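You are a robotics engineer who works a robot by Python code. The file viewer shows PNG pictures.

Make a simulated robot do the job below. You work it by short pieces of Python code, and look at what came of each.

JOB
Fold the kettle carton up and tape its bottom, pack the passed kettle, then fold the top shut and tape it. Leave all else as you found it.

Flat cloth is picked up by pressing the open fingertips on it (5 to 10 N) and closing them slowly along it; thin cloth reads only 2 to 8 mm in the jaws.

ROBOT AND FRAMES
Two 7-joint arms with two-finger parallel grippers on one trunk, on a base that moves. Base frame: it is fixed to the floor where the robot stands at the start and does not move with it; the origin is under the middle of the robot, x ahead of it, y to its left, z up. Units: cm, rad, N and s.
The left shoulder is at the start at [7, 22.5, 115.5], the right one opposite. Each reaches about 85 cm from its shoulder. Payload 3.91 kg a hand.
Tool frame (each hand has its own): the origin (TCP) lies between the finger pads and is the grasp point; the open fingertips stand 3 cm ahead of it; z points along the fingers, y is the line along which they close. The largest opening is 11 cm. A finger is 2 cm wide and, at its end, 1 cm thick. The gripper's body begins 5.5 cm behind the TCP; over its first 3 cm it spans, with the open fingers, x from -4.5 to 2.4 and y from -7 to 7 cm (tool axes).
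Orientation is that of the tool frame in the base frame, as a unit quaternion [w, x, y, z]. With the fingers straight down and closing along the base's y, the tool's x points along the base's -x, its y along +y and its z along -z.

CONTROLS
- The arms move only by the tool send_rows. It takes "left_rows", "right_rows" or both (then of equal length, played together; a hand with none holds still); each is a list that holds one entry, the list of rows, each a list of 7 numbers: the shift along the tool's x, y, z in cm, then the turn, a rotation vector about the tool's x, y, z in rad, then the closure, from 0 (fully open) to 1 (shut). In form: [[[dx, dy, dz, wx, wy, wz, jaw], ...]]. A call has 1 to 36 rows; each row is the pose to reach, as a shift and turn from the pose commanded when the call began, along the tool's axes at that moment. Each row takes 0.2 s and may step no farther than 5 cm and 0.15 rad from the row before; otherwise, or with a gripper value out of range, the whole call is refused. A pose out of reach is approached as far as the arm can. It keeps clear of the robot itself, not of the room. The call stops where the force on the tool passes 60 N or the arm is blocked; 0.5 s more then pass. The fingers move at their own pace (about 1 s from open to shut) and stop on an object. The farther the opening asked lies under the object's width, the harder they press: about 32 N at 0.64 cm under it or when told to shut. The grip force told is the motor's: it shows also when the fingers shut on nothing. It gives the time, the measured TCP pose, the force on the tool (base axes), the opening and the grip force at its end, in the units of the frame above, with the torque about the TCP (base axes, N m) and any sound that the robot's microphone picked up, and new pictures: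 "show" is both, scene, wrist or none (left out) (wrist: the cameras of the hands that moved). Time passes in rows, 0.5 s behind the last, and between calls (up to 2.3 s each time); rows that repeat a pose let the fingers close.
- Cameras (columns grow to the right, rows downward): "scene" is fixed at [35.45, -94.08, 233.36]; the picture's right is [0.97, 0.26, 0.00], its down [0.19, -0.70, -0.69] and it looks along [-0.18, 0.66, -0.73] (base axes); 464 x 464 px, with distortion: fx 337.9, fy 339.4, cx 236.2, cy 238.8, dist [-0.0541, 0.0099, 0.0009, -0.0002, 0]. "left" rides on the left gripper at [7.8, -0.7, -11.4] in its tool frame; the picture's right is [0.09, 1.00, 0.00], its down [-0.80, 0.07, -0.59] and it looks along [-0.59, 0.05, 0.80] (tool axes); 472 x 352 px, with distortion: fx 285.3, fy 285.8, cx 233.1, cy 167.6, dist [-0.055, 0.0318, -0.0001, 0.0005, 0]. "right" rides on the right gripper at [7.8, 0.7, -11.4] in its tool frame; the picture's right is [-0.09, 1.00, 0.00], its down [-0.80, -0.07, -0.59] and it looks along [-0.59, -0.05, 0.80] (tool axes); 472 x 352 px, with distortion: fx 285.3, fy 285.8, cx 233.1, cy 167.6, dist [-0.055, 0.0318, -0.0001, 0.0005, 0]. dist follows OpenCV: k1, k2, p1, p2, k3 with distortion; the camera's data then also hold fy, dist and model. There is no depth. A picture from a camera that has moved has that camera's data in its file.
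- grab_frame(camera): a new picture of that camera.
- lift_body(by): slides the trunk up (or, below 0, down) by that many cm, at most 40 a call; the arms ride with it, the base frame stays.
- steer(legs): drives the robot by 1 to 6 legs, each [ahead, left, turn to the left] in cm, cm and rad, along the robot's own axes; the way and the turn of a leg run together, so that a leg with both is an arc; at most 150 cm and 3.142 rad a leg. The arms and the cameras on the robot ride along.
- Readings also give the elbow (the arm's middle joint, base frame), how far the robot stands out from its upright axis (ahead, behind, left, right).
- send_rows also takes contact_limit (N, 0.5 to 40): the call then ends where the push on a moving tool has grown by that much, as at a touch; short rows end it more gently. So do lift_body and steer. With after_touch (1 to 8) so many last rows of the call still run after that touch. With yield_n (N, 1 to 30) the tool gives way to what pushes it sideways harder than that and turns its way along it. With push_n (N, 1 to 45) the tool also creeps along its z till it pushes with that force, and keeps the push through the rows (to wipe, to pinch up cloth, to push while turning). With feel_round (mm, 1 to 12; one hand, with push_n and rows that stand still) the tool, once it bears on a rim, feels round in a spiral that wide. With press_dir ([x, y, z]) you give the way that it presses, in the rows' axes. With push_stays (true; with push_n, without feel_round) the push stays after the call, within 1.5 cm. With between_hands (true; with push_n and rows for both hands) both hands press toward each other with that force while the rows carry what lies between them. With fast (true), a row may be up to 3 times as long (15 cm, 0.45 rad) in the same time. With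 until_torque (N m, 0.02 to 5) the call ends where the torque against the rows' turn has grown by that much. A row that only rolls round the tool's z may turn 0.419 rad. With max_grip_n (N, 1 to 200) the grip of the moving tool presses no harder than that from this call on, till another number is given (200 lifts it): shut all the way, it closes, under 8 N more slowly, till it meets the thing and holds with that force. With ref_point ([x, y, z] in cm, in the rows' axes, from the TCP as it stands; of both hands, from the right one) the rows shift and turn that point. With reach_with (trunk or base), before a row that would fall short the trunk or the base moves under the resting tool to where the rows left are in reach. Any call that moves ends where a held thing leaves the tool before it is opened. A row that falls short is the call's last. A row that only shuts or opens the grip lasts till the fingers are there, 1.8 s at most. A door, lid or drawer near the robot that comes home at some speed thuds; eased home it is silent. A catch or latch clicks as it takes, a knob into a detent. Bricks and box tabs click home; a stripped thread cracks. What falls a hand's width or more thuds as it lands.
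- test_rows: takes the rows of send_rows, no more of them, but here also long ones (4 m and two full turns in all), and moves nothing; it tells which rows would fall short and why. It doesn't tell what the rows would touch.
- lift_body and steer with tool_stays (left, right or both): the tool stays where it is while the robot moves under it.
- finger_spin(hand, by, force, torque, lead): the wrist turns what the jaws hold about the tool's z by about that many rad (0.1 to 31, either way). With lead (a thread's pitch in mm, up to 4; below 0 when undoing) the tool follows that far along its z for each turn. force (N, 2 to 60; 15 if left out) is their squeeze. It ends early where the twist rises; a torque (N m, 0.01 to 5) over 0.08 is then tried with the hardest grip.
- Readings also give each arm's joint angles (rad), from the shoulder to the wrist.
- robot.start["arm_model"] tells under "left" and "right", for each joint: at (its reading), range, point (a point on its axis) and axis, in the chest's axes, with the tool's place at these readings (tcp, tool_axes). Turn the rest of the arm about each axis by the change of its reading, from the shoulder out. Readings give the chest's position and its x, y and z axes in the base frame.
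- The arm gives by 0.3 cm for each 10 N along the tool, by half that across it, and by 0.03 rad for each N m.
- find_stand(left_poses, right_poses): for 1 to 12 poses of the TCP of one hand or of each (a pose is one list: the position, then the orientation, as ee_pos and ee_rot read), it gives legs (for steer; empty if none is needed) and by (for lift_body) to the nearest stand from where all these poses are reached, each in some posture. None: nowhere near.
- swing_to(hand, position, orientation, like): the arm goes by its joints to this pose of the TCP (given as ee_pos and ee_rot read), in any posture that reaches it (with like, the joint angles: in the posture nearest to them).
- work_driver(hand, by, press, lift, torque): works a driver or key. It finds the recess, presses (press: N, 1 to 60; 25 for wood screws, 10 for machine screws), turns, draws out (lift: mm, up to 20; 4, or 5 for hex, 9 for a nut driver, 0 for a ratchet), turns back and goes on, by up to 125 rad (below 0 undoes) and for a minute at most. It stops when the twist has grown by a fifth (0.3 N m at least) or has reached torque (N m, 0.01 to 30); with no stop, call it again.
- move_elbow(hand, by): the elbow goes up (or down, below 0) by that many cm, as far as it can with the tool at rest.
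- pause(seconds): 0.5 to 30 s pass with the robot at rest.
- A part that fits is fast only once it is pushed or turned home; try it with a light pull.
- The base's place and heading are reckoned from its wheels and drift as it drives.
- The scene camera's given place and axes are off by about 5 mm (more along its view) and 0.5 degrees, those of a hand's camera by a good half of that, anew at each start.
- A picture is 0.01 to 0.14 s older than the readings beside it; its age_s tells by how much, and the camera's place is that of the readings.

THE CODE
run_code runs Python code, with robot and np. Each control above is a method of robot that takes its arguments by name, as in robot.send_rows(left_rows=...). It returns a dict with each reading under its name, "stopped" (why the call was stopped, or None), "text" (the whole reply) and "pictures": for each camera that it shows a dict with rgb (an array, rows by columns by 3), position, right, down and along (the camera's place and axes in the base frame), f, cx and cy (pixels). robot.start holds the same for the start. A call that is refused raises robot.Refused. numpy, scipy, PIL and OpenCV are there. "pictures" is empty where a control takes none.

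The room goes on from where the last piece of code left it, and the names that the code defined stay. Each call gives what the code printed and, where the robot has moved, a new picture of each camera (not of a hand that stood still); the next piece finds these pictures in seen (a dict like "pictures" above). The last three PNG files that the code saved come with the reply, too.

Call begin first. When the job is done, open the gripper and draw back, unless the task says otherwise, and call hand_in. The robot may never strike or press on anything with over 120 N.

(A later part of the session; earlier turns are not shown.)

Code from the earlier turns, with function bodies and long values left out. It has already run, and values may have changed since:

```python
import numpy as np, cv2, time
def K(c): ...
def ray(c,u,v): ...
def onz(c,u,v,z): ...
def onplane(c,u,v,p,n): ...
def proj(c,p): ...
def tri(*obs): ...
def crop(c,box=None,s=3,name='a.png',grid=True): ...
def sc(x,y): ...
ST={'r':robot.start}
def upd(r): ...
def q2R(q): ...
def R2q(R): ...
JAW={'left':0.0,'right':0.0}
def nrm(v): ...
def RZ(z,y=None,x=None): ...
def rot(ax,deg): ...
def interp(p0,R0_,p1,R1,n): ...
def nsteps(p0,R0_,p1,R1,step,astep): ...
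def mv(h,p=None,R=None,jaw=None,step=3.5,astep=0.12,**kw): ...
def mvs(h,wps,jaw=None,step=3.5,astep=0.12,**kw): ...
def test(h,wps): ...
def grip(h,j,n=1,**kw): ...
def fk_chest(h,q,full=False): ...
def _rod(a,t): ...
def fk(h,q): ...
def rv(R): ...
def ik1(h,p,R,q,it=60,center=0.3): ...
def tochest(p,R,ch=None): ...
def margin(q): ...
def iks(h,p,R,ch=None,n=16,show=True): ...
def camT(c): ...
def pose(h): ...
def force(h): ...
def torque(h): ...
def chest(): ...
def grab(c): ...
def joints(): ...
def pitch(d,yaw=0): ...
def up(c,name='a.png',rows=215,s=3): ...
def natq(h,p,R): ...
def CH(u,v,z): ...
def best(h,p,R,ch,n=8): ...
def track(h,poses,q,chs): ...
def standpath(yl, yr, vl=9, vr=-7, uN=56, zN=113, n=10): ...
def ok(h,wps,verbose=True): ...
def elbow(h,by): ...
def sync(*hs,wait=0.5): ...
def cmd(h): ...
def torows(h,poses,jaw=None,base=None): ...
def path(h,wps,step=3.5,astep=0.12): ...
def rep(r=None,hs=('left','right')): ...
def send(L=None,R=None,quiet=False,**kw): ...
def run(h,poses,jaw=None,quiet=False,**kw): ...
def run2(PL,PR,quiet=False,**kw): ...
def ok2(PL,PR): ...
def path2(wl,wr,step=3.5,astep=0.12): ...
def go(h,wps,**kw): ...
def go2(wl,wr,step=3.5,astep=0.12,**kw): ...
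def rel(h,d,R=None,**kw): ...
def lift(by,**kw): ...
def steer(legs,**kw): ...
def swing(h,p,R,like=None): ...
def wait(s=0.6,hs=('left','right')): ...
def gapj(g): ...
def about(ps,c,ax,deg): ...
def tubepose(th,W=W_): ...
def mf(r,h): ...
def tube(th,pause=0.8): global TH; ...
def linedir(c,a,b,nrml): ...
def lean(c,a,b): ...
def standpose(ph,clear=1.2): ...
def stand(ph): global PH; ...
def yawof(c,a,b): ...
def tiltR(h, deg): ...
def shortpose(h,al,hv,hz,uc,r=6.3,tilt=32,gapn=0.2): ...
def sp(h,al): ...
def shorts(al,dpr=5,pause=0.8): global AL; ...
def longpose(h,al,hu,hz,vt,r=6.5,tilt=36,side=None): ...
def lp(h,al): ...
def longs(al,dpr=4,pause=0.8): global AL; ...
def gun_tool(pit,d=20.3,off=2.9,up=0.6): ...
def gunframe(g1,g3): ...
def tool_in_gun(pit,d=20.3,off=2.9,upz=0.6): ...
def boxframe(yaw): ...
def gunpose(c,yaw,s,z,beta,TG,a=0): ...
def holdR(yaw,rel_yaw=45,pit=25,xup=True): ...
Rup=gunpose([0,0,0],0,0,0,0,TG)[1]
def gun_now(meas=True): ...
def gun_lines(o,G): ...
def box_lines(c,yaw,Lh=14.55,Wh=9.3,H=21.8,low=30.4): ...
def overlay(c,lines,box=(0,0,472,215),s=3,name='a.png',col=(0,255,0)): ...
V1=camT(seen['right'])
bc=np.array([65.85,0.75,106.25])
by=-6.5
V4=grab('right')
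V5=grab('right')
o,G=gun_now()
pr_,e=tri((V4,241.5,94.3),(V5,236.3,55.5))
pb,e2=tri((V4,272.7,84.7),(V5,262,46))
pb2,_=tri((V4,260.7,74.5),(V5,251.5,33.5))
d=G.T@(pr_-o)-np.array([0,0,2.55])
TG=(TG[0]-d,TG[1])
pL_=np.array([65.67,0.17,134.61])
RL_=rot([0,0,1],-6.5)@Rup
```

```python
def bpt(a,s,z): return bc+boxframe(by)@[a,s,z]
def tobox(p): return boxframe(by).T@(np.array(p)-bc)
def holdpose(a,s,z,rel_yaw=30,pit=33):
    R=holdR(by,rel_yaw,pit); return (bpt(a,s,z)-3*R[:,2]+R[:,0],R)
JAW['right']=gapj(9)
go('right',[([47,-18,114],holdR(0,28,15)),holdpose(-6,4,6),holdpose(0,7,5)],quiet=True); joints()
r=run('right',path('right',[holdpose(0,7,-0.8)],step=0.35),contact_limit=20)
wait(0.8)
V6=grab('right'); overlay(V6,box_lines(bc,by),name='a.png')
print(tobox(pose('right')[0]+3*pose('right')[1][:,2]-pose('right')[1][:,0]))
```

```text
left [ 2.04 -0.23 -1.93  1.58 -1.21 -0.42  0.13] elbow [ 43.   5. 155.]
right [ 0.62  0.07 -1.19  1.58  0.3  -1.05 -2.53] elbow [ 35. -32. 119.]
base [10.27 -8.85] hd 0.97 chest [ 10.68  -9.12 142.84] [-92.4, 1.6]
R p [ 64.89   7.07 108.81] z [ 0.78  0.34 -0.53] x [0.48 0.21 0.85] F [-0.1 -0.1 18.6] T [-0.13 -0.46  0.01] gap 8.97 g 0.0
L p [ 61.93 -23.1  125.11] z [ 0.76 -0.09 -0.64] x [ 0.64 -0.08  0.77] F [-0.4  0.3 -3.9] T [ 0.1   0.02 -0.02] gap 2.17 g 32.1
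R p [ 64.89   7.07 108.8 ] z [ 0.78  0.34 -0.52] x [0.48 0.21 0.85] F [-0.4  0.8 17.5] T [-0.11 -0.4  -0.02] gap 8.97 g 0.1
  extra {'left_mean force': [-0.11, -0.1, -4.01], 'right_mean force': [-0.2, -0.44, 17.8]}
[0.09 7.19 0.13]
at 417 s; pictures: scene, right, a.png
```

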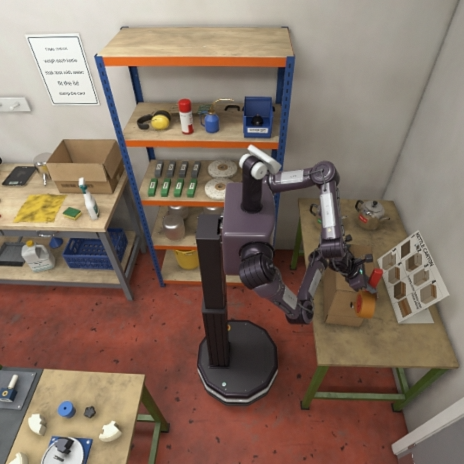

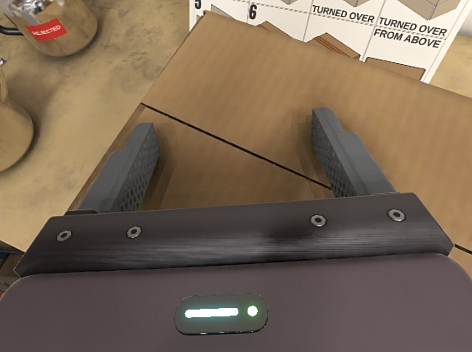

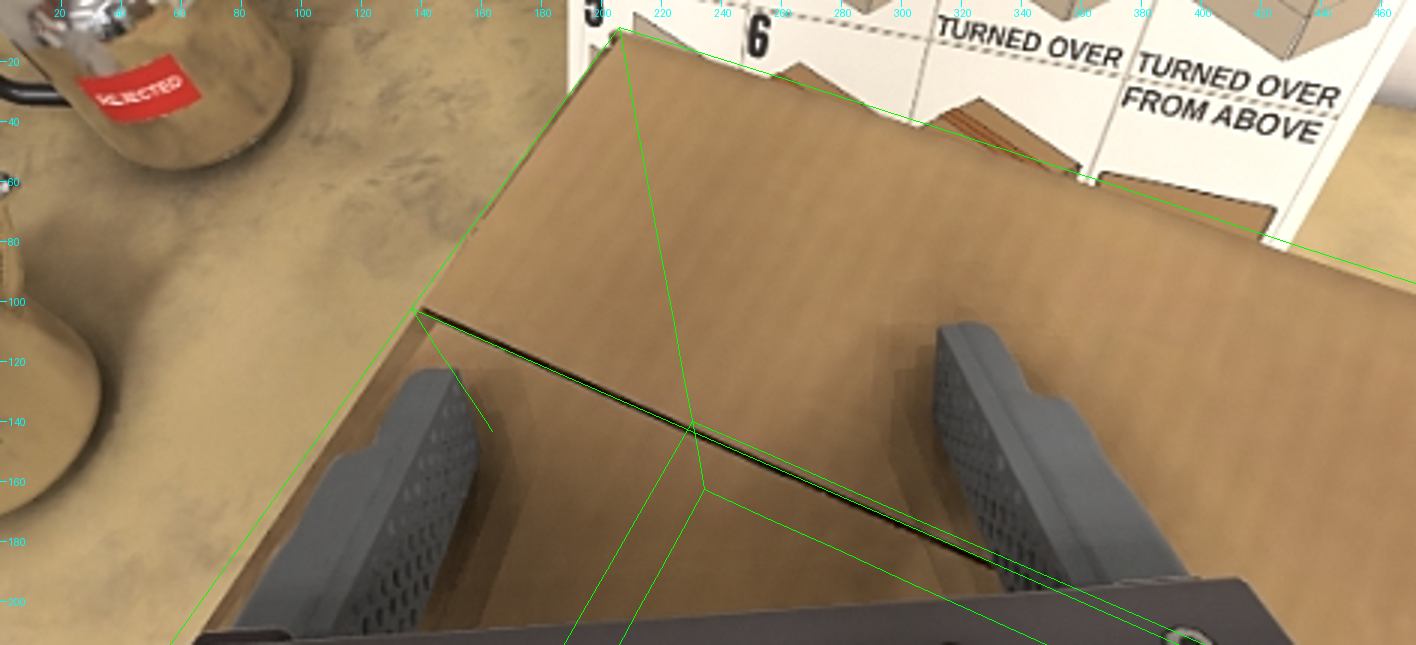

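```python
rel('right',[0,0,-0.2],quiet=True)
def gp(s,z,beta,a=0): return gunpose(bc,by,s,z,beta,TG,a)
def gstate(tag='',r=None):
    o,G=gun_now(); B=boxframe(by); g1=B.T@G[:,0]
    if r is not None and 'left_mean force' in r: f=mf(r,'left'); fr=mf(r,'right')
    else: f=force('left'); fr=force('right')
    f=B.T@(f+np.array([0,0,4.0])); t=B.T@torque('left')
    snd={k:v for k,v in (r or {}).items() if 'sound' in k or 'heard' in k}
    print(tag,'roller',tobox(o),'beta %.1f'%np.degrees(np.arctan2(g1[1],g1[2])),'F',f.round(1),'Ta %.2f'%t[0],'gap',ST['r']['left_finger_gap'],'| FR',(B.T@fr).round(1),snd or '')
    return f
def gmove(pts,step=0.5,astep=0.05,hold=3,tag='',**kw):
    ps=path('left',[gp(*p) for p in pts],step,astep); ps+= [ps[-1]]*hold
    r=run('left',ps,quiet=True,**kw); f=gstate(tag,r); return r,f
print(ok('left',[gp(-19,-6,-8),gp(-15.7,-6,-8),gp(-15.7,1.1,-8),gp(-8,1.1,-8)]))
gmove([(-18,-6,-8)],step=1.5)
for s in (-16.4,-16.0,-15.6,-15.3,-15.0):
    r,f=gmove([(s,-6,-8)],step=0.3,tag=s)
    if f[1]<-3: break
print(r['text'])
```

```text
True
 roller [  0.02 -18.07  -5.87] beta -8.1 F [-0.2 -0.  -0.1] Ta 0.06 gap 2.17 | FR [-0.1 -0.  20.4] 
-16.4 roller [ -0.15 -16.44  -6.02] beta -8.0 F [-0.1  0.3  0.2] Ta 0.02 gap 2.17 | FR [-0.4 -0.3 20.3] 
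-16.0 roller [  0.02 -16.11  -6.13] beta -8.0 F [ 0.   0.  -0.2] Ta 0.03 gap 2.17 | FR [-0.2 -0.2 20.2] 
-15.6 roller [  0.11 -15.87  -6.07] beta -7.7 F [-0.2 -1.3 -0.3] Ta -0.28 gap 2.17 | FR [-0.1 -0.2 20.5] 
-15.3 roller [  0.04 -15.84  -6.13] beta -7.5 F [ 0.2 -2.2  0. ] Ta -0.45 gap 2.17 | FR [-0.3  0.3 20.2] 
-15.0 roller [  0.2  -15.8   -6.17] beta -6.7 F [-0.1 -4.4  0.2] Ta -0.80 gap 2.17 | FR [-0.5  0.4 19.8] {'heard': 'rip'}
t: 425.0
left_ee_pos: [66.05, -6.13, 119.57]
left_ee_rot: [-0.078, 0.904, 0.025, 0.42]
left_ft_force: [-0.2, -4.4, -3.5]
left_mean force: [0.36, -4.35, -3.84]
left_torque: [-0.8, -0.06, 0.03]
left_finger_gap: 2.17
left_gripper_force: 31.8
left_joint angles: [1.883, -0.248, -1.995, 1.522, -1.25, -0.543, 0.051]
left_elbow: [42.4, 14.57, 150.88]
right_ee_pos: [61.7, 21.37, 108.85]
right_ee_rot: [-0.154, 0.828, 0.274, 0.465]
right_ft_force: [-0.2, 0.6, 19.5]
right_mean force: [-0.51, 0.37, 19.82]
right_torque: [-0.02, -0.54, -0.03]
right_finger_gap: 8.97
right_gripper_force: 0.1
right_joint angles: [0.593, 0.073, -1.262, 1.457, 0.367, -0.901, -2.506]
right_elbow: [40.9, -22.8, 118.28]
left joints allow a turn about the tool's z of: [0.698, -3.142]
trunk travel left (down, up): [-92.4, 1.6]
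robot x, y, heading: [11.99, -6.32, 0.243]
stands out: [60.1, 26.5, 28.9, 29.7]
chest position: [12.09, -6.75, 142.71]
chest axes: [[0.9719, 0.2356, -0.0019], [-0.2356, 0.9719, 0.0019], [0.0023, -0.0014, 1.0]]
heard: rip
stops so far: 1
at 425 s; pictures: scene, left
```

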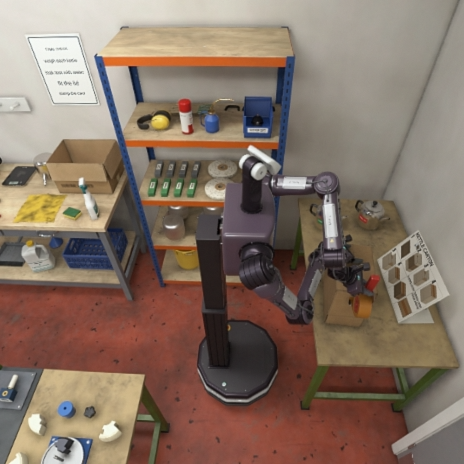

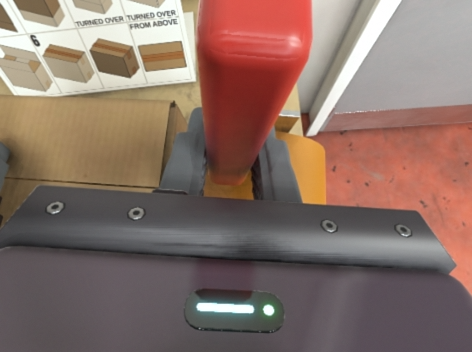

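```python
for z in (-5,-3.5,-2):
    r,f=gmove([(-15.0,z,-8)],step=0.4,tag=z)
S=grab('scene'); crop(S,(310,250,400,340),10,'a.png')
```

```text
-5 roller [  0.23 -15.81  -5.17] beta -6.7 F [-0.1 -4.2 -0.7] Ta -0.76 gap 2.17 | FR [-0.2  0.2 19.9] 
-3.5 roller [  0.   -15.75  -3.63] beta -6.6 F [-0.1 -4.3 -0.2] Ta -0.80 gap 2.17 | FR [-0.2  0.3 19.9] {'heard': 'rip'}
-2 roller [ -0.08 -15.77  -1.94] beta -6.7 F [-0.3 -4.  -0.5] Ta -0.76 gap 2.17 | FR [-0.2  0.  20.1]
at 429 s; pictures: scene, left, a.png
```

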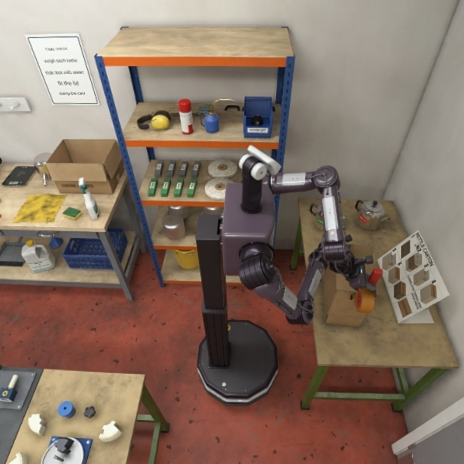

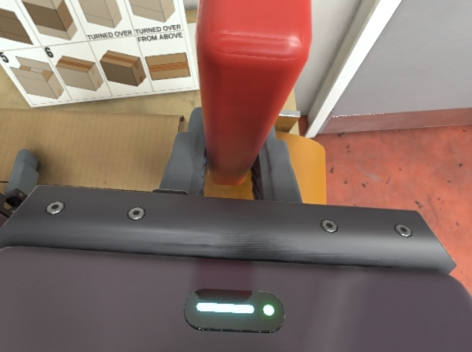

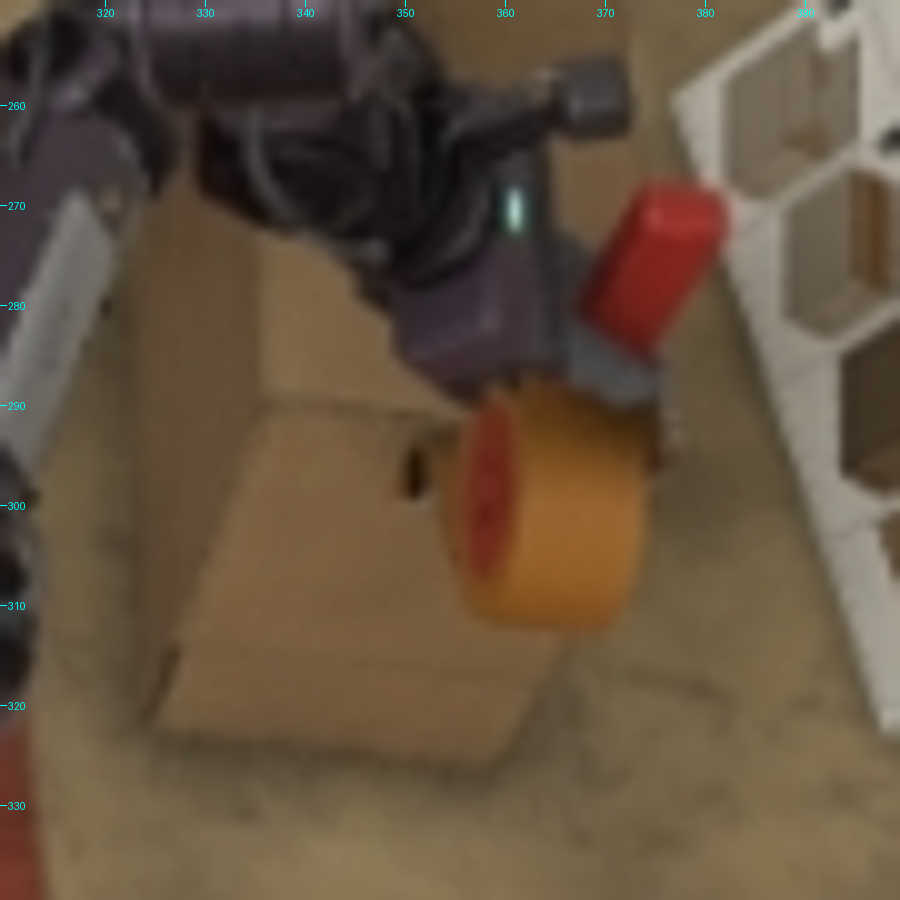

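```python
def avg(cam,n=6):
    cs=[grab(cam) for i in range(n)]; c=dict(cs[-1]); c['rgb']=np.mean([x['rgb'].astype(float) for x in cs],0).round().astype(np.uint8); return c
def enh(c,box,s=10,name='a.png'):
    d=dict(c); a=c['rgb'].astype(float); sub=a[box[1]:box[3],box[0]:box[2]]
    lo,hi=np.percentile(sub,1),np.percentile(sub,99.5); d['rgb']=np.clip((a-lo)/(hi-lo)*255,0,255).astype(np.uint8); crop(d,box,s,name)
S=avg('scene'); enh(S,(330,280,380,325),20)
print(proj(S,[bpt(a,-14.7,z)+[0.3,3,0] for a in(-2.4,2.4) for z in(-2,-6)]))
```

```text
[[348.58 294.15]
 [346.49 299.03]
 [359.16 295.38]
 [356.88 300.25]]
at 429 s; pictures: a.png
```

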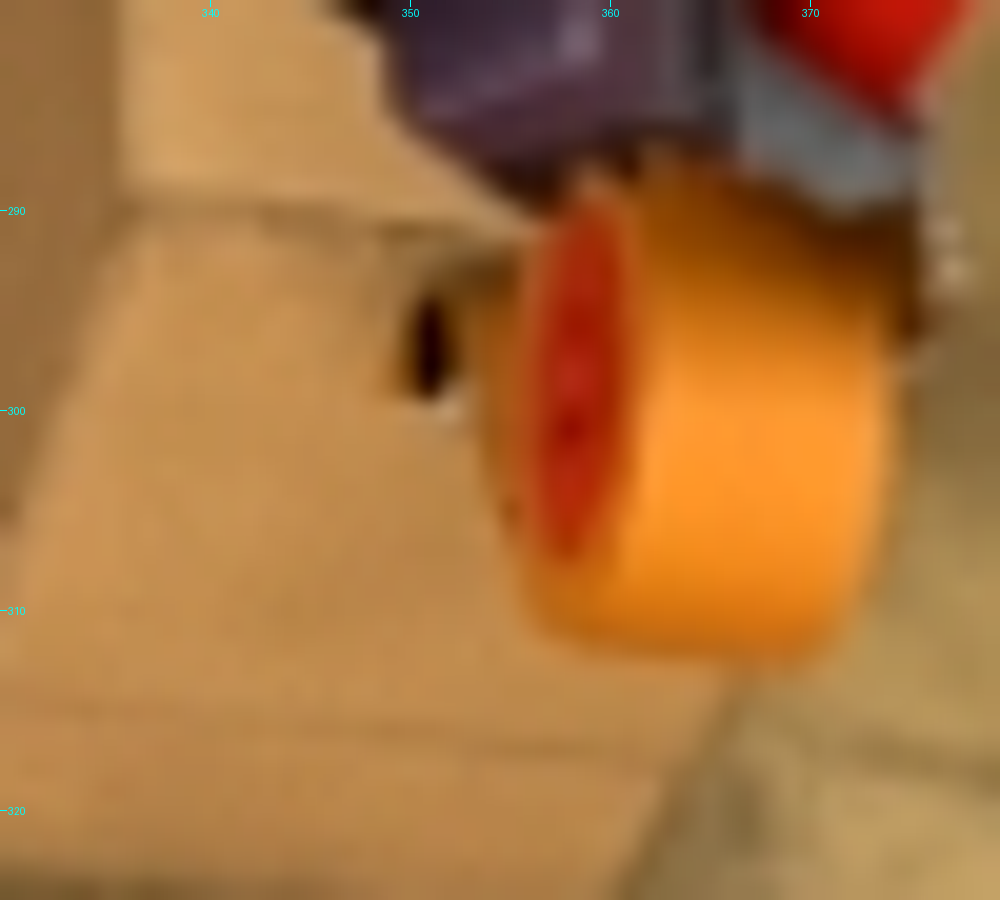

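```python
for s,z in ((-15.05,-0.8),(-15.05,0.0),(-14.9,0.55),(-14.55,0.9),(-13.9,1.05),(-13.0,1.05)):
    r,f=gmove([(s,z,-8)],step=0.3,tag=(s,z))
    if np.linalg.norm(f)>16: break
```

```text
(-15.05, -0.8) roller [  0.08 -15.9   -0.86] beta -6.8 F [ 0.1 -3.9 -0.6] Ta -0.73 gap 2.17 | FR [-0.1  0.  20.2] {'heard': 'rip'}
(-15.05, 0.0) roller [  0.01 -15.7    0.1 ] beta -7.1 F [ 0.2 -3.3  1. ] Ta -0.57 gap 2.17 | FR [ 0.2  0.4 20.6] 
(-14.9, 0.55) roller [  0.17 -15.24   0.53] beta -7.7 F [-0.3 -2.2  1.3] Ta -0.31 gap 2.17 | FR [-0.2 -0.3 20.4] 
(-14.55, 0.9) roller [  0.25 -15.15   0.81] beta -7.3 F [-0.1 -3.5  1.8] Ta -0.50 gap 2.17 | FR [ 0.3  0.3 20.2] {'heard': 'rip'}
(-13.9, 1.05) roller [  0.39 -13.74   1.33] beta -8.8 F [-0.  -1.3  6. ] Ta 0.26 gap 2.17 | FR [ 0.   0.1 20.1] 
(-13.0, 1.05) roller [  0.22 -12.91   1.25] beta -9.0 F [ 0.2 -1.   8.8] Ta 0.42 gap 2.17 | FR [ 0.2  0.5 20.5]
at 437 s; pictures: scene, left
```

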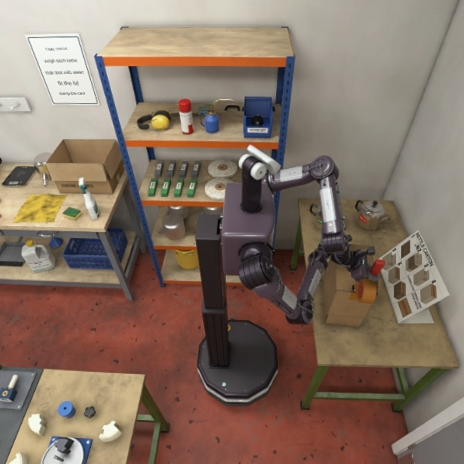

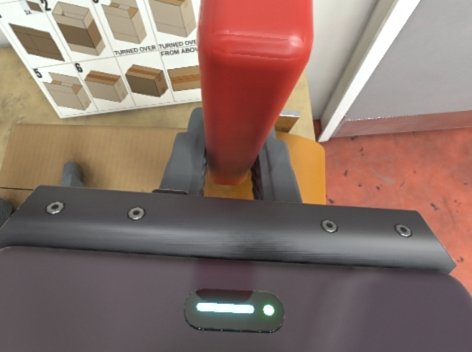

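```python
zc=1.05
for s,be in ((-11.5,-6),(-9.8,-4),(-8.2,-2),(-6.5,0)):
    r,f=gmove([(s,zc,be,-0.1)],step=0.45,tag=(s,round(zc,2)))
    if np.linalg.norm(f)>20: break
    zc+=np.clip((f[2]-9)*0.02,-0.12,0.12)
S=avg('scene'); enh(S,(325,255,395,325),14)
```

```text
(-11.5, 1.05) roller [ -0.1  -11.35   1.37] beta -6.9 F [-0.3 -0.7  8. ] Ta 0.39 gap 2.17 | FR [-0.1 -0.2 20. ] {'heard': 'rip'}
(-9.8, np.float64(1.03)) roller [-0.04 -9.71  1.3 ] beta -5.0 F [-0.3 -1.  10.2] Ta 0.35 gap 2.17 | FR [ 0.4 -0.  20.3] {'heard': 'rip'}
(-8.2, np.float64(1.05)) roller [-0.07 -8.1   1.27] beta -2.7 F [-0.3 -0.6  7.3] Ta 0.25 gap 2.17 | FR [ 0.2 -0.2 19.9] 
(-6.5, np.float64(1.02)) roller [ 0.05 -6.44  1.31] beta -0.5 F [-0.3 -0.4  7.5] Ta 0.19 gap 2.17 | FR [-0.   0.3 19.9] {'heard': 'rip'}
at 445 s; pictures: scene, left, a.png
```

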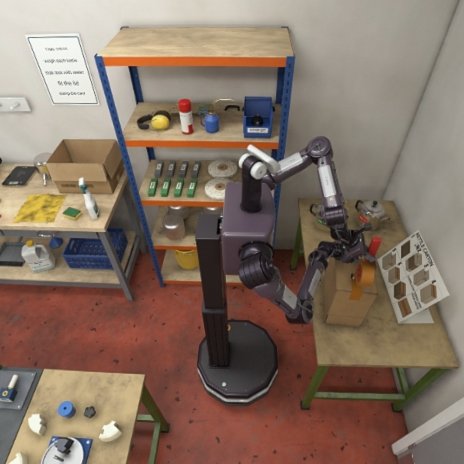

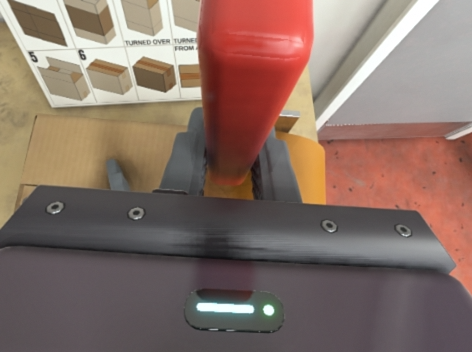

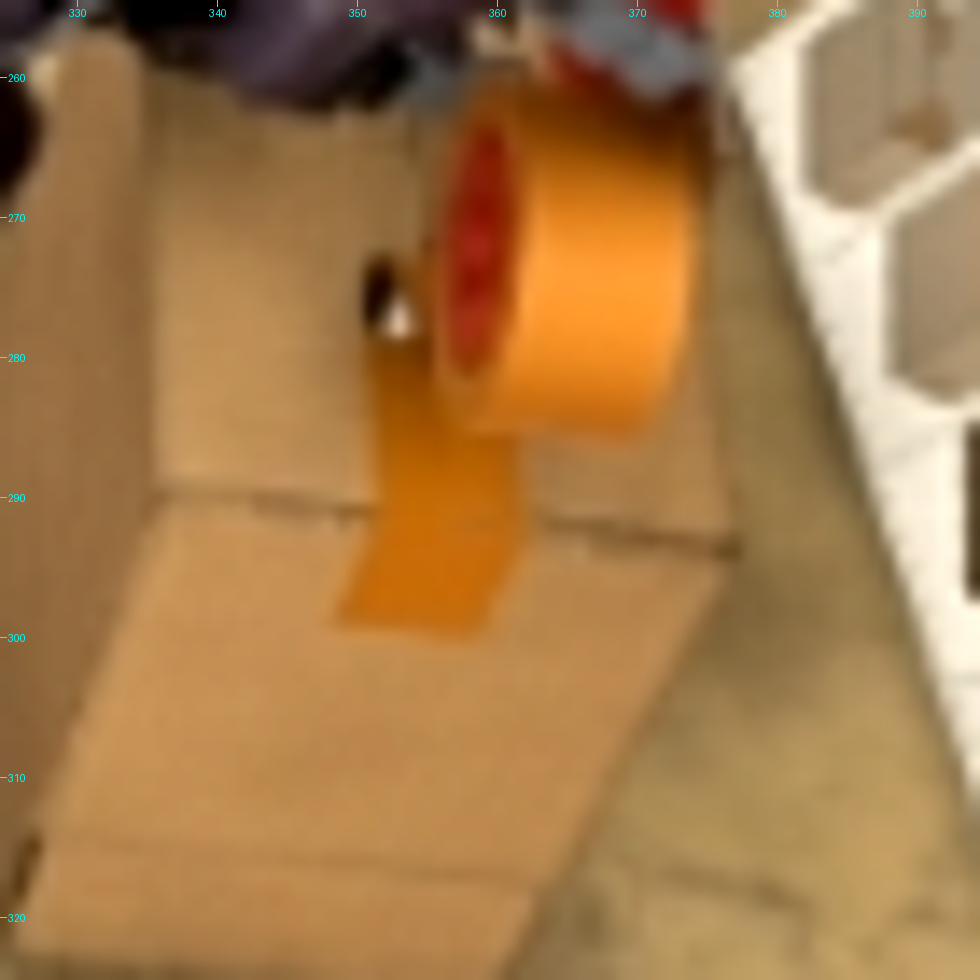

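```python
zc=0.93
gmove([(-6.5,zc,0,-0.1)],step=0.2)
go('right',[holdpose(0,7,1.5)],step=0.5,quiet=True); gstate('lifted',upd(robot.pause(seconds=0.6)))
V7=grab('right')
JAW['right']=gapj(8)
go('right',[holdpose(-6.6,7,2,22),holdpose(-6.6,5,1.2,15)],step=1.5,quiet=True)
r=run('right',path('right',[holdpose(-6.6,5,-0.8,15)],step=0.3),contact_limit=22); gstate('held',upd(robot.pause(seconds=0.6))); joints()
V8=grab('right'); overlay(V7,box_lines(bc,by),name='a.png'); overlay(V8,box_lines(bc,by),name='b.png')
```

```text
roller [ 0.06 -6.45  1.3 ] beta -0.4 F [-0.9 -1.1 11.5] Ta 0.25 gap 2.17 | FR [ 0.5  0.1 19.6] 
lifted roller [ 0.1  -6.34  1.39] beta -0.6 F [-0.6 -1.1 12.5] Ta 0.32 gap 2.17 | FR [-0.3 -0.1 -0.4] 
R p [ 57.8    6.67 108.83] z [ 0.84  0.13 -0.53] x [0.53 0.07 0.85] F [-0.7  0.2 21.6] T [-0.24 -0.47  0.  ] gap 7.96 g 0.1
held roller [ 0.12 -6.25  1.22] beta -0.8 F [ 0.1 -0.7 11.2] Ta 0.36 gap 2.17 | FR [-0.2 -0.4 20.5] 
left [ 2.11  0.22 -2.    1.93 -1.11 -0.49 -0.02] elbow [ 43.  19. 157.]
right [ 0.78 -0.01 -1.73  1.48  0.99 -1.28 -2.48] elbow [ 38. -29. 122.]
base [10.27 -8.85] hd 0.97 chest [ 10.11  -9.07 142.92] [-92.4, 1.6]
at 451 s; pictures: scene, right, a.png, b.png
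```

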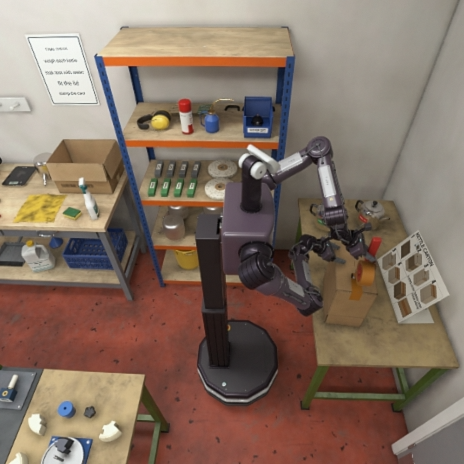

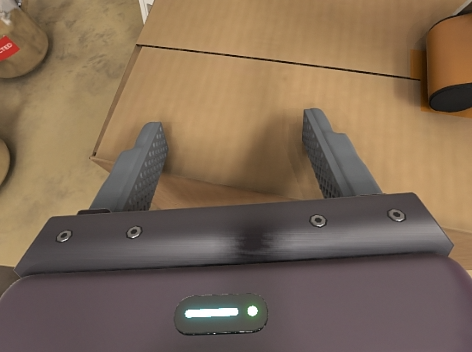

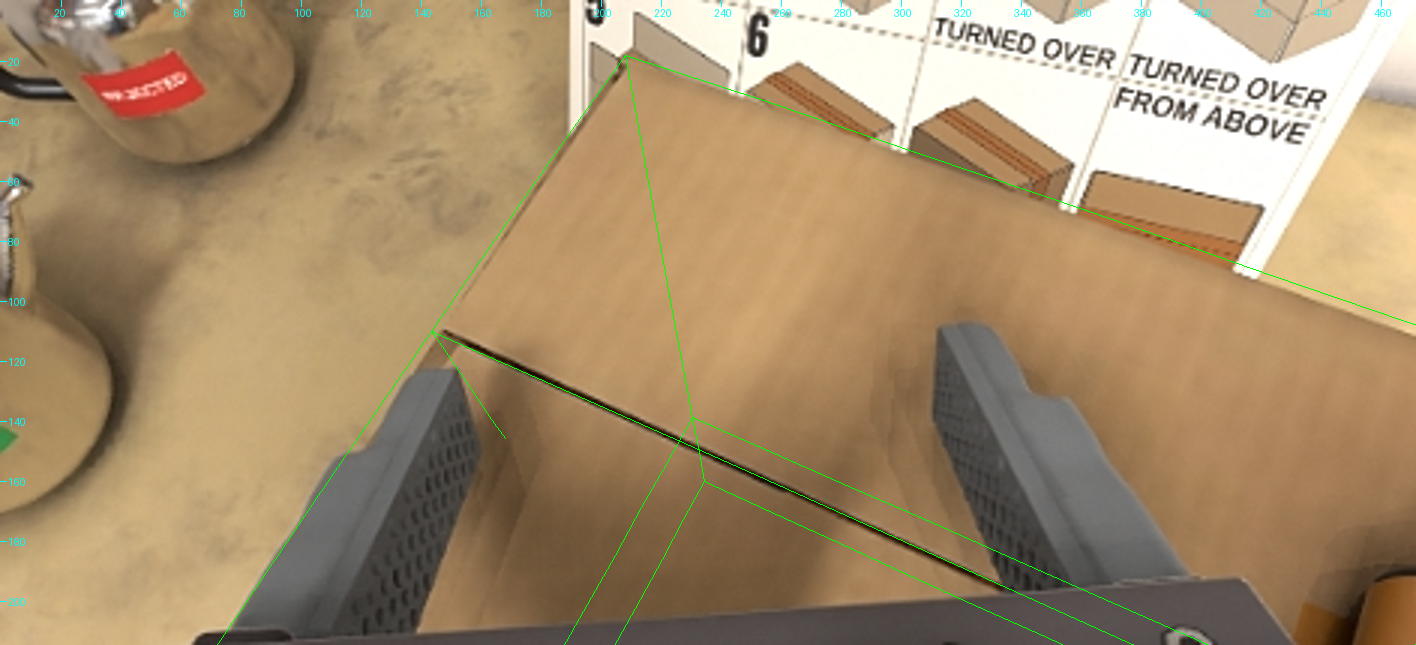

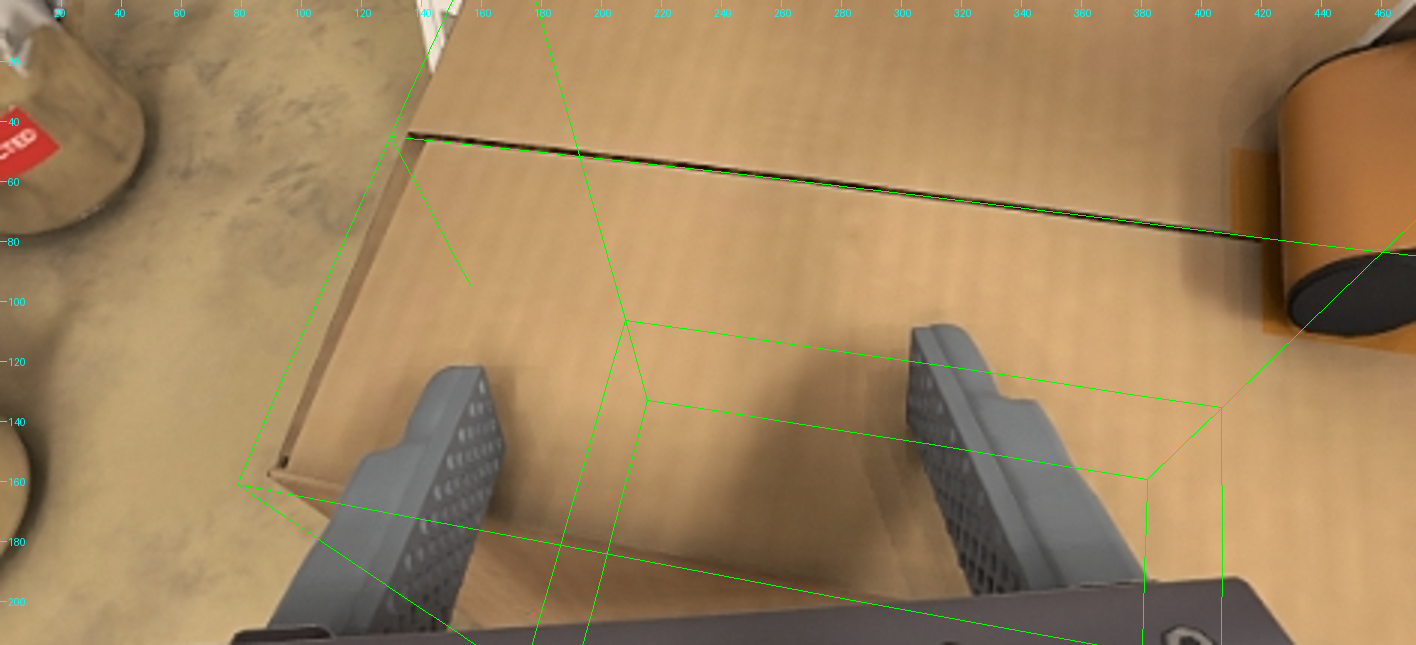

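```python
print(ok('left',[gp(13.5,1.1,15),gp(15.5,0,55),gp(15.5,-7,62),gp(16,-7,30)]))
zc=1.0
for s in np.arange(-4.5,13.6,2.0):
    be=np.interp(s,[-6,4,13.5],[0,5,22])
    r,f=gmove([(s,zc,be,-0.05)],step=0.5,tag=(s,round(float(zc),2)))
    if np.linalg.norm(f)>20 or r.get('stopped') or r['short']: break
    zc+=float(np.clip((f[2]-8.5)*0.02,-0.12,0.12))
joints()
V9=grab('right'); overlay(V9,box_lines(bc,by),name='a.png')
```

```text
True
(np.float64(-4.5), 1.0) roller [-0.01 -4.43  1.18] beta 0.3 F [-0.  -1.1  9.3] Ta 0.17 gap 2.17 | FR [ 0.3  0.2 20.1] {'heard': 'rip'}
(np.float64(-2.5), 1.02) roller [ 0.12 -2.38  1.23] beta 1.3 F [ 0.4 -1.1  8.4] Ta 0.18 gap 2.17 | FR [ 0.4  0.1 20.1] {'heard': 'rip'}
(np.float64(-0.5), 1.02) roller [ 0.15 -0.33  1.35] beta 2.2 F [-0.4 -0.7  7.5] Ta 0.11 gap 2.17 | FR [-0.1  0.2 20.3] 
(np.float64(1.5), 0.99) roller [0.06 1.39 1.33] beta 3.5 F [ 0.1 -0.6  7.3] Ta 0.10 gap 2.17 | FR [-0.2 -0.1 20.5] {'heard': 'rip'}
(np.float64(3.5), 0.97) roller [0.11 3.59 1.32] beta 4.4 F [-0.4 -1.1  8.8] Ta 0.05 gap 2.17 | FR [ 0.1  0.1 20.3] {'heard': 'rip'}
(np.float64(5.5), 0.98) roller [-0.01  5.66  1.18] beta 7.3 F [-0.4 -0.8  6.9] Ta 0.03 gap 2.17 | FR [ 0.1  0.2 20.4] {'heard': 'rip'}
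(np.float64(7.5), 0.95) roller [0.08 7.52 1.22] beta 11.3 F [ 0.3 -0.7  8.3] Ta -0.09 gap 2.17 | FR [ 0.3  0.1 20.3] {'heard': 'rip'}
(np.float64(9.5), 0.94) roller [0.11 9.46 1.27] beta 15.2 F [-0.4 -0.8  9.4] Ta -0.19 gap 2.17 | FR [ 0.2  0.3 20. ] 
(np.float64(11.5), 0.96) roller [ 0.07 11.53  1.15] beta 18.5 F [-0.3 -0.6  7. ] Ta -0.19 gap 2.17 | FR [ 0.1 -0.7 20.6] {'heard': 'rip'}
(np.float64(13.5), 0.93) roller [ 0.03 13.24  1.13] beta 23.0 F [ 0.3 -0.8  9.2] Ta -0.45 gap 2.17 | FR [ 0.1  0.1 20.7] {'heard': 'rip'}
left [ 2.06  1.36 -2.12  2.02 -0.54 -0.12 -0.91] elbow [ 24.  43. 146.]
right [ 0.77 -0.01 -1.72  1.47  0.98 -1.27 -2.47] elbow [ 38. -29. 121.]
base [10.27 -8.85] hd 0.97 chest [ 10.02  -8.82 143.16] [-92.4, 1.6]
at 471 s; pictures: scene, left, a.png
```

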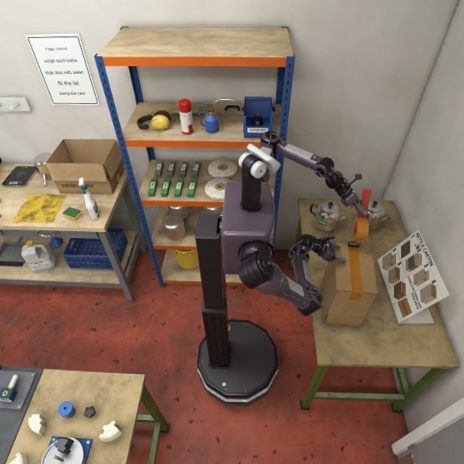

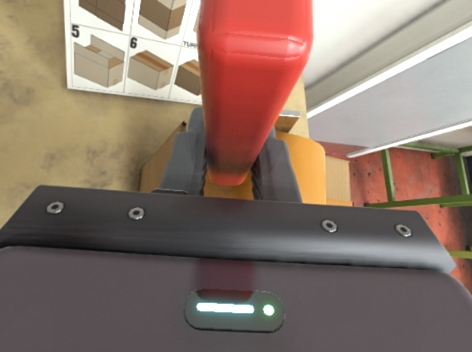

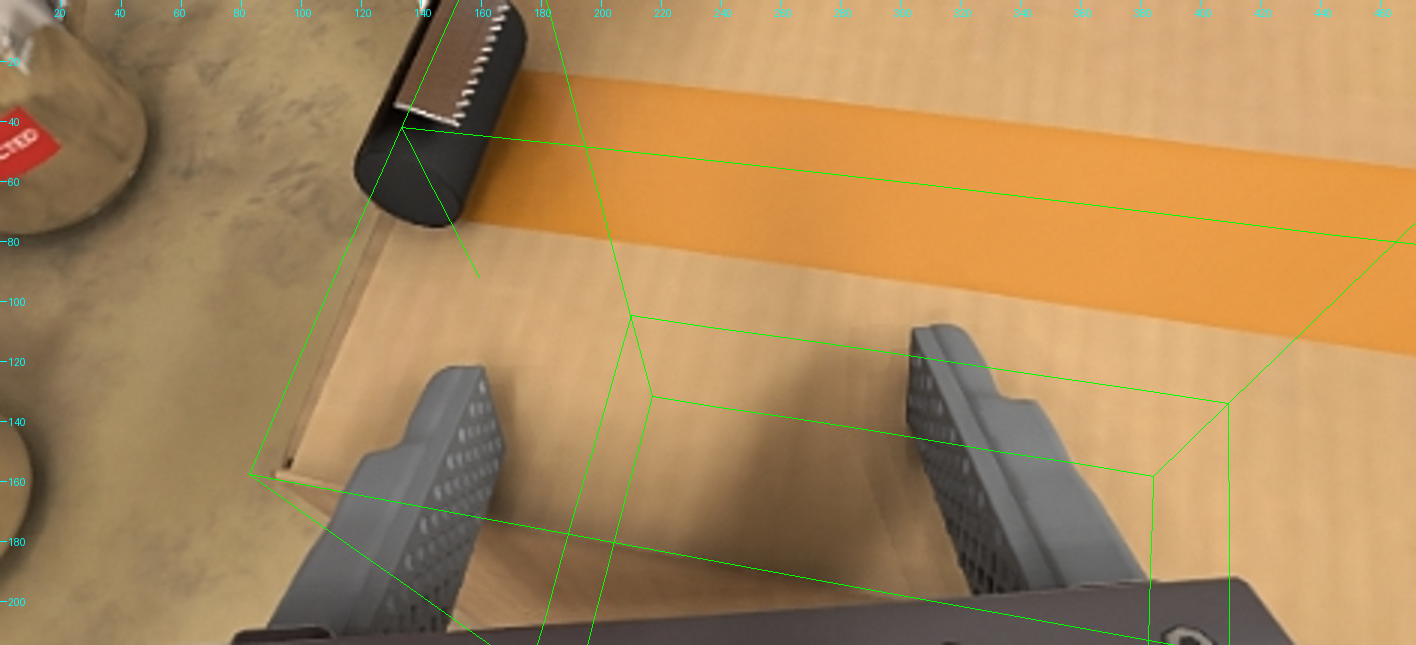

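```python
rr=1.0
for psi,be in ((0,32),(22,44),(45,56),(68,66),(90,72)):
    a=np.radians(psi); n=np.array([0,np.sin(a),np.cos(a)])
    r,f=gmove([(14.05+rr*np.sin(a),-0.08+rr*np.cos(a),be,-0.05)],step=0.3,astep=0.04,tag=(psi,round(rr,2)))
    if np.linalg.norm(f)>18 or r.get('stopped') or r['short']: break
    rr+=float(np.clip((f@n-6)*0.03,-0.15,0.2))
V9=grab('right'); overlay(V9,gun_lines(*gun_now()),name='a.png'); joints()
```

```text
(0, 1.0) roller [ 0.01 13.93  1.16] beta 32.5 F [ 0.3 -0.6  7.2] Ta -0.43 gap 2.17 | FR [ 0.1 -0.3 20.3] 
(22, 1.03) roller [ 0.09 14.4   1.15] beta 44.4 F [-0.4 -0.3  4.9] Ta -0.35 gap 2.17 | FR [-0.3  0.  21. ] 
(45, 0.99) roller [ 0.12 14.48  1.11] beta 57.2 F [-0.5 -0.3  7. ] Ta -0.74 gap 2.17 | FR [-0.3  0.1 21. ] 
(68, 0.95) roller [-0.09 15.59  0.23] beta 65.6 F [-0.3  3.6  6.6] Ta 0.02 gap 2.17 | FR [ 0.1 -0.7 20.5] 
(90, 0.95) roller [ 0.16 15.72  0.17] beta 72.3 F [-0.9  8.7  9.2] Ta -0.47 gap 2.17 | FR [ 0.2  0.2 20.7] 
left [ 1.27  1.26 -2.    1.19  0.59  0.79 -0.22] elbow [ 26.  42. 139.]
right [ 0.78 -0.   -1.72  1.49  0.99 -1.28 -2.48] elbow [ 38. -29. 121.]
base [10.27 -8.85] hd 0.97 chest [ 10.14  -8.49 142.7 ] [-92.4, 1.6]
at 488 s; pictures: scene, left, a.png
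```

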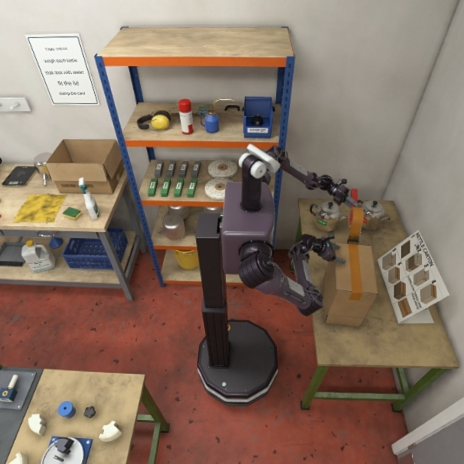

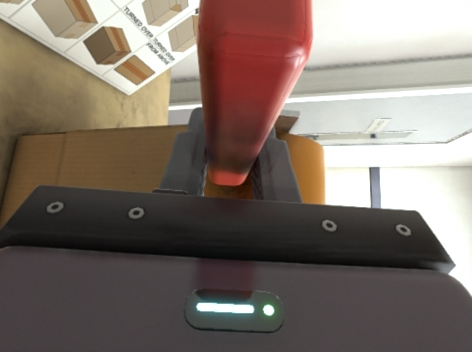

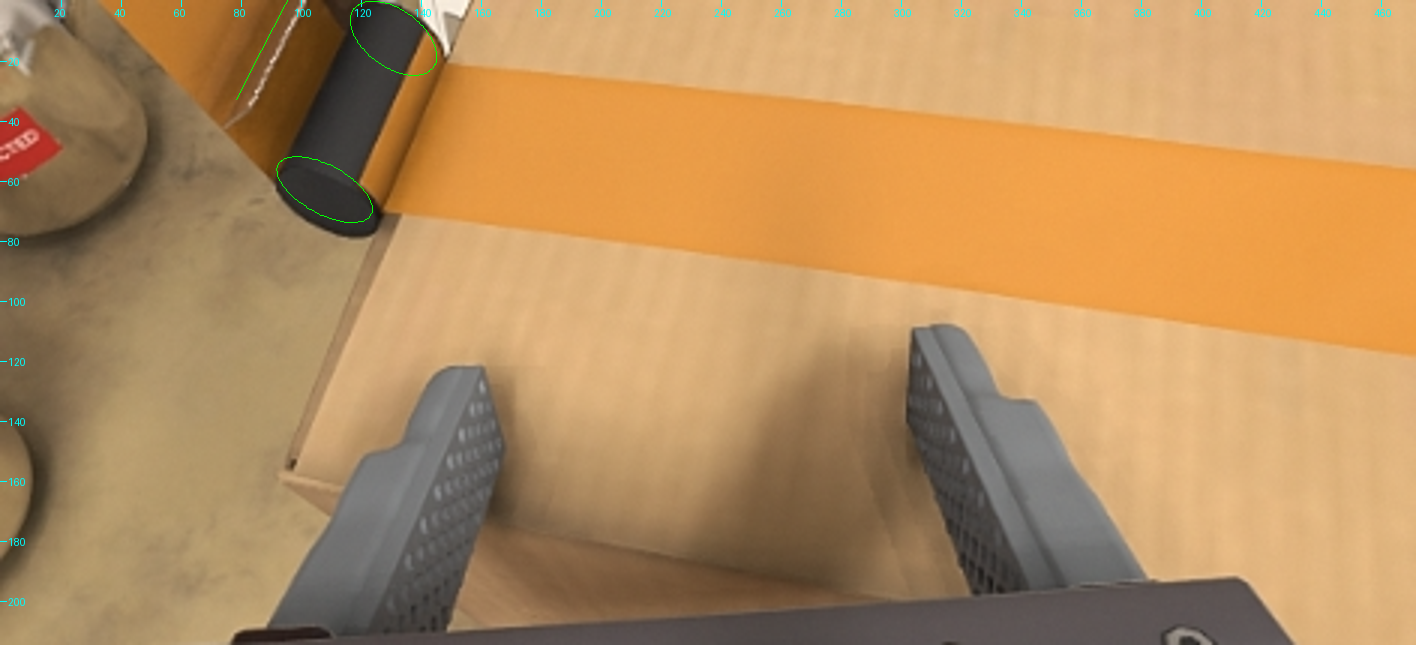

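```python
sc_=15.5
for z in (-0.5,-1.3,-2.6,-4.0,-5.4,-6.8):
    r,f=gmove([(sc_,z,72,-0.05)],step=0.35,tag=(z,round(sc_,2)))
    if np.linalg.norm(f)>18 or r.get('stopped') or r['short']: break
    sc_+=float(np.clip((f[1]-6)*0.035,-0.15,0.2))
V9=grab('right'); overlay(V9,gun_lines(*gun_now()),name='a.png'); joints()
```

```text
(-0.5, 15.5) roller [ 0.09 16.06 -1.37] beta 70.4 F [-0.   3.6  0.7] Ta 0.64 gap 2.17 | FR [-0.4 -0.  21.9] {'heard': 'rip'}
(-1.3, 15.42) roller [ 0.04 16.14 -2.02] beta 70.5 F [-0.   3.1  0.3] Ta 0.55 gap 2.17 | FR [ 0.4 -0.3 21.5] 
(-2.6, 15.31) roller [ 0.07 16.13 -3.39] beta 70.3 F [-0.3  4.6  0.3] Ta 0.67 gap 2.17 | FR [ 0.8 -0.5 21.1] {'heard': 'rip'}
(-4.0, 15.26) roller [-0.04 16.14 -4.83] beta 70.2 F [0.2 5.1 0.2] Ta 0.78 gap 2.17 | FR [ 0.2 -0.5 21.6] {'heard': 'rip'}
(-5.4, 15.23) roller [-0.02 16.09 -6.15] beta 70.2 F [-0.3  4.7  0.3] Ta 0.74 gap 2.17 | FR [ 0.1  0.  21.4] 
(-6.8, 15.19) roller [ 0.22 16.03 -7.57] beta 70.2 F [0.  4.7 0.6] Ta 0.75 gap 2.17 | FR [-0.2  0.1 21.2] 
left [ 1.01  1.1  -1.89  0.95  0.74  0.81 -0.19] elbow [ 29.  40. 134.]
right [ 0.79 -0.01 -1.73  1.49  0.99 -1.28 -2.48] elbow [ 38. -29. 121.]
base [10.27 -8.85] hd 0.97 chest [ 10.28  -8.5  142.78] [-92.4, 1.6]
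at 497 s; pictures: scene, left, a.png
```

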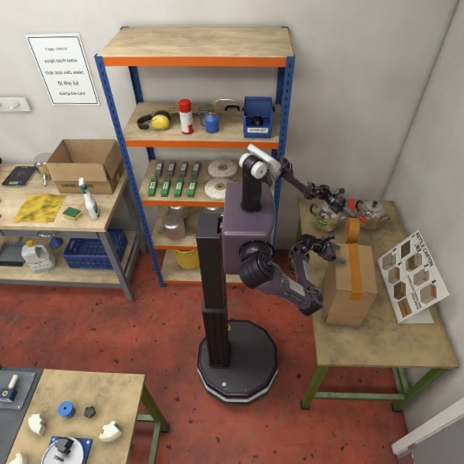

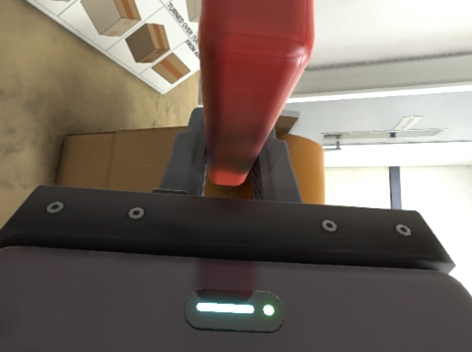

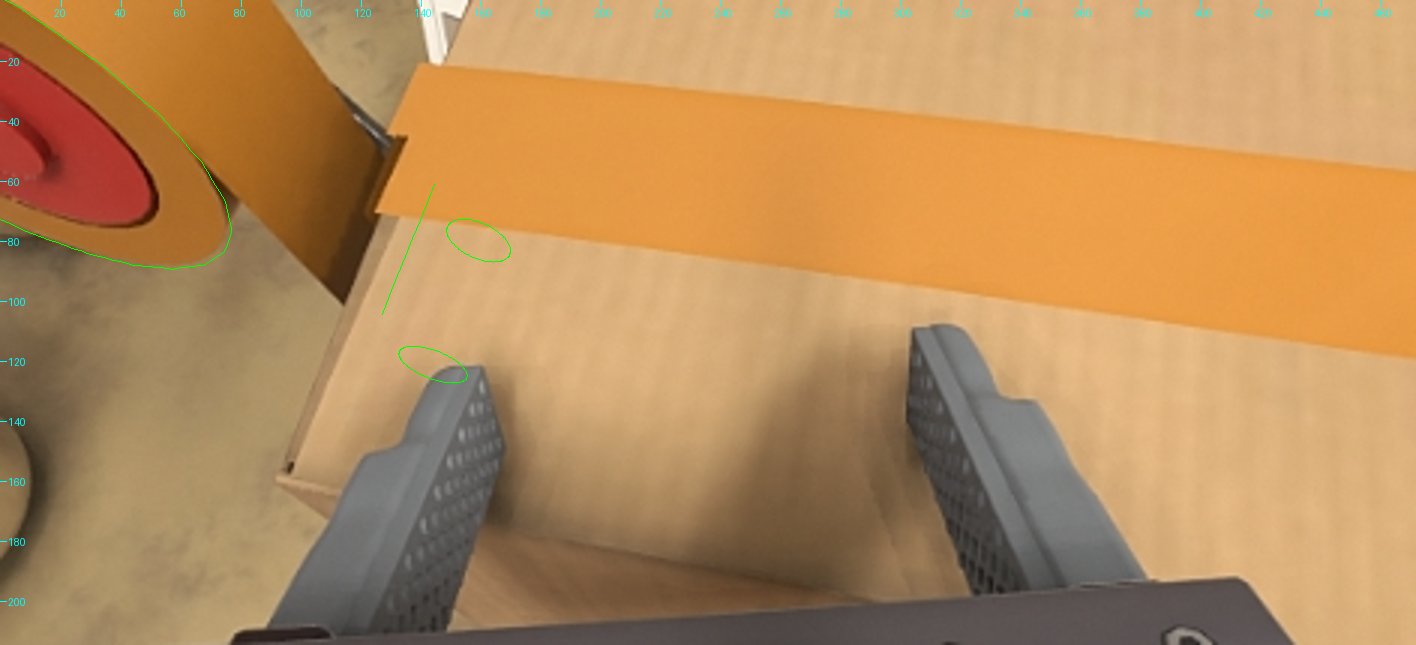

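```python
zc=-6.8
for be in (62,54,49,45,42,39):
    r,f=gmove([(sc_,zc,be,-0.05)],step=0.35,astep=0.04,tag=(be,round(sc_,2),round(zc,2)))
    if np.linalg.norm(f)>14 or r.get('stopped') or r['short'] or 'heard' in r and r['heard']!='rip': break
    sc_+=float(np.clip((f[1]-4.5)*0.05,-0.15,0.3))
    zc+=float(np.clip((-7.55-tobox(gun_now()[0])[2])*0.6,-0.2,0.2))
V9=grab('right'); overlay(V9,gun_lines(*gun_now()),name='a.png'); joints()
```

```text
(62, 15.14, -6.8) roller [ 0.07 16.06 -7.82] beta 60.0 F [-0.1  4.6 -0.7] Ta 1.03 gap 2.17 | FR [-0.   0.4 21.4] 
(54, 15.15, -6.64) roller [ 0.05 16.18 -7.39] beta 52.0 F [ 0.4  4.2 -0.5] Ta 0.95 gap 2.17 | FR [-0.1 -0.1 21.4] 
(49, 15.13, -6.74) roller [-0.08 16.14 -7.48] beta 47.0 F [-0.5  4.3 -0.6] Ta 1.01 gap 2.17 | FR [ 0.3 -0.2 20.9] 
(45, 15.13, -6.78) roller [-0.01 16.07 -7.23] beta 43.3 F [-0.4  6.2  1.4] Ta 0.76 gap 2.17 | FR [-0.  -0.4 21.1] 
(42, 15.21, -6.97) roller [-0.04 16.64 -7.28] beta 40.1 F [-0.8 10.3  4.5] Ta 0.82 gap 2.17 | FR [ 0.3 -0.3 21.4] 
(39, 15.5, -7.14) roller [ 0.12 16.65 -7.16] beta 37.7 F [-0.7  9.5  6.1] Ta 0.62 gap 2.17 | FR [-0.  -0.2 21.2] 
left [ 1.74  1.41 -2.16  1.74 -0.13  0.21 -0.97] elbow [ 23.  43. 143.]
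right [ 0.78 -0.   -1.73  1.49  0.99 -1.28 -2.48] elbow [ 38. -29. 121.]
base [10.27 -8.85] hd 0.97 chest [ 10.12  -8.47 142.72] [-92.4, 1.6]
at 509 s; pictures: scene, left, a.png
```

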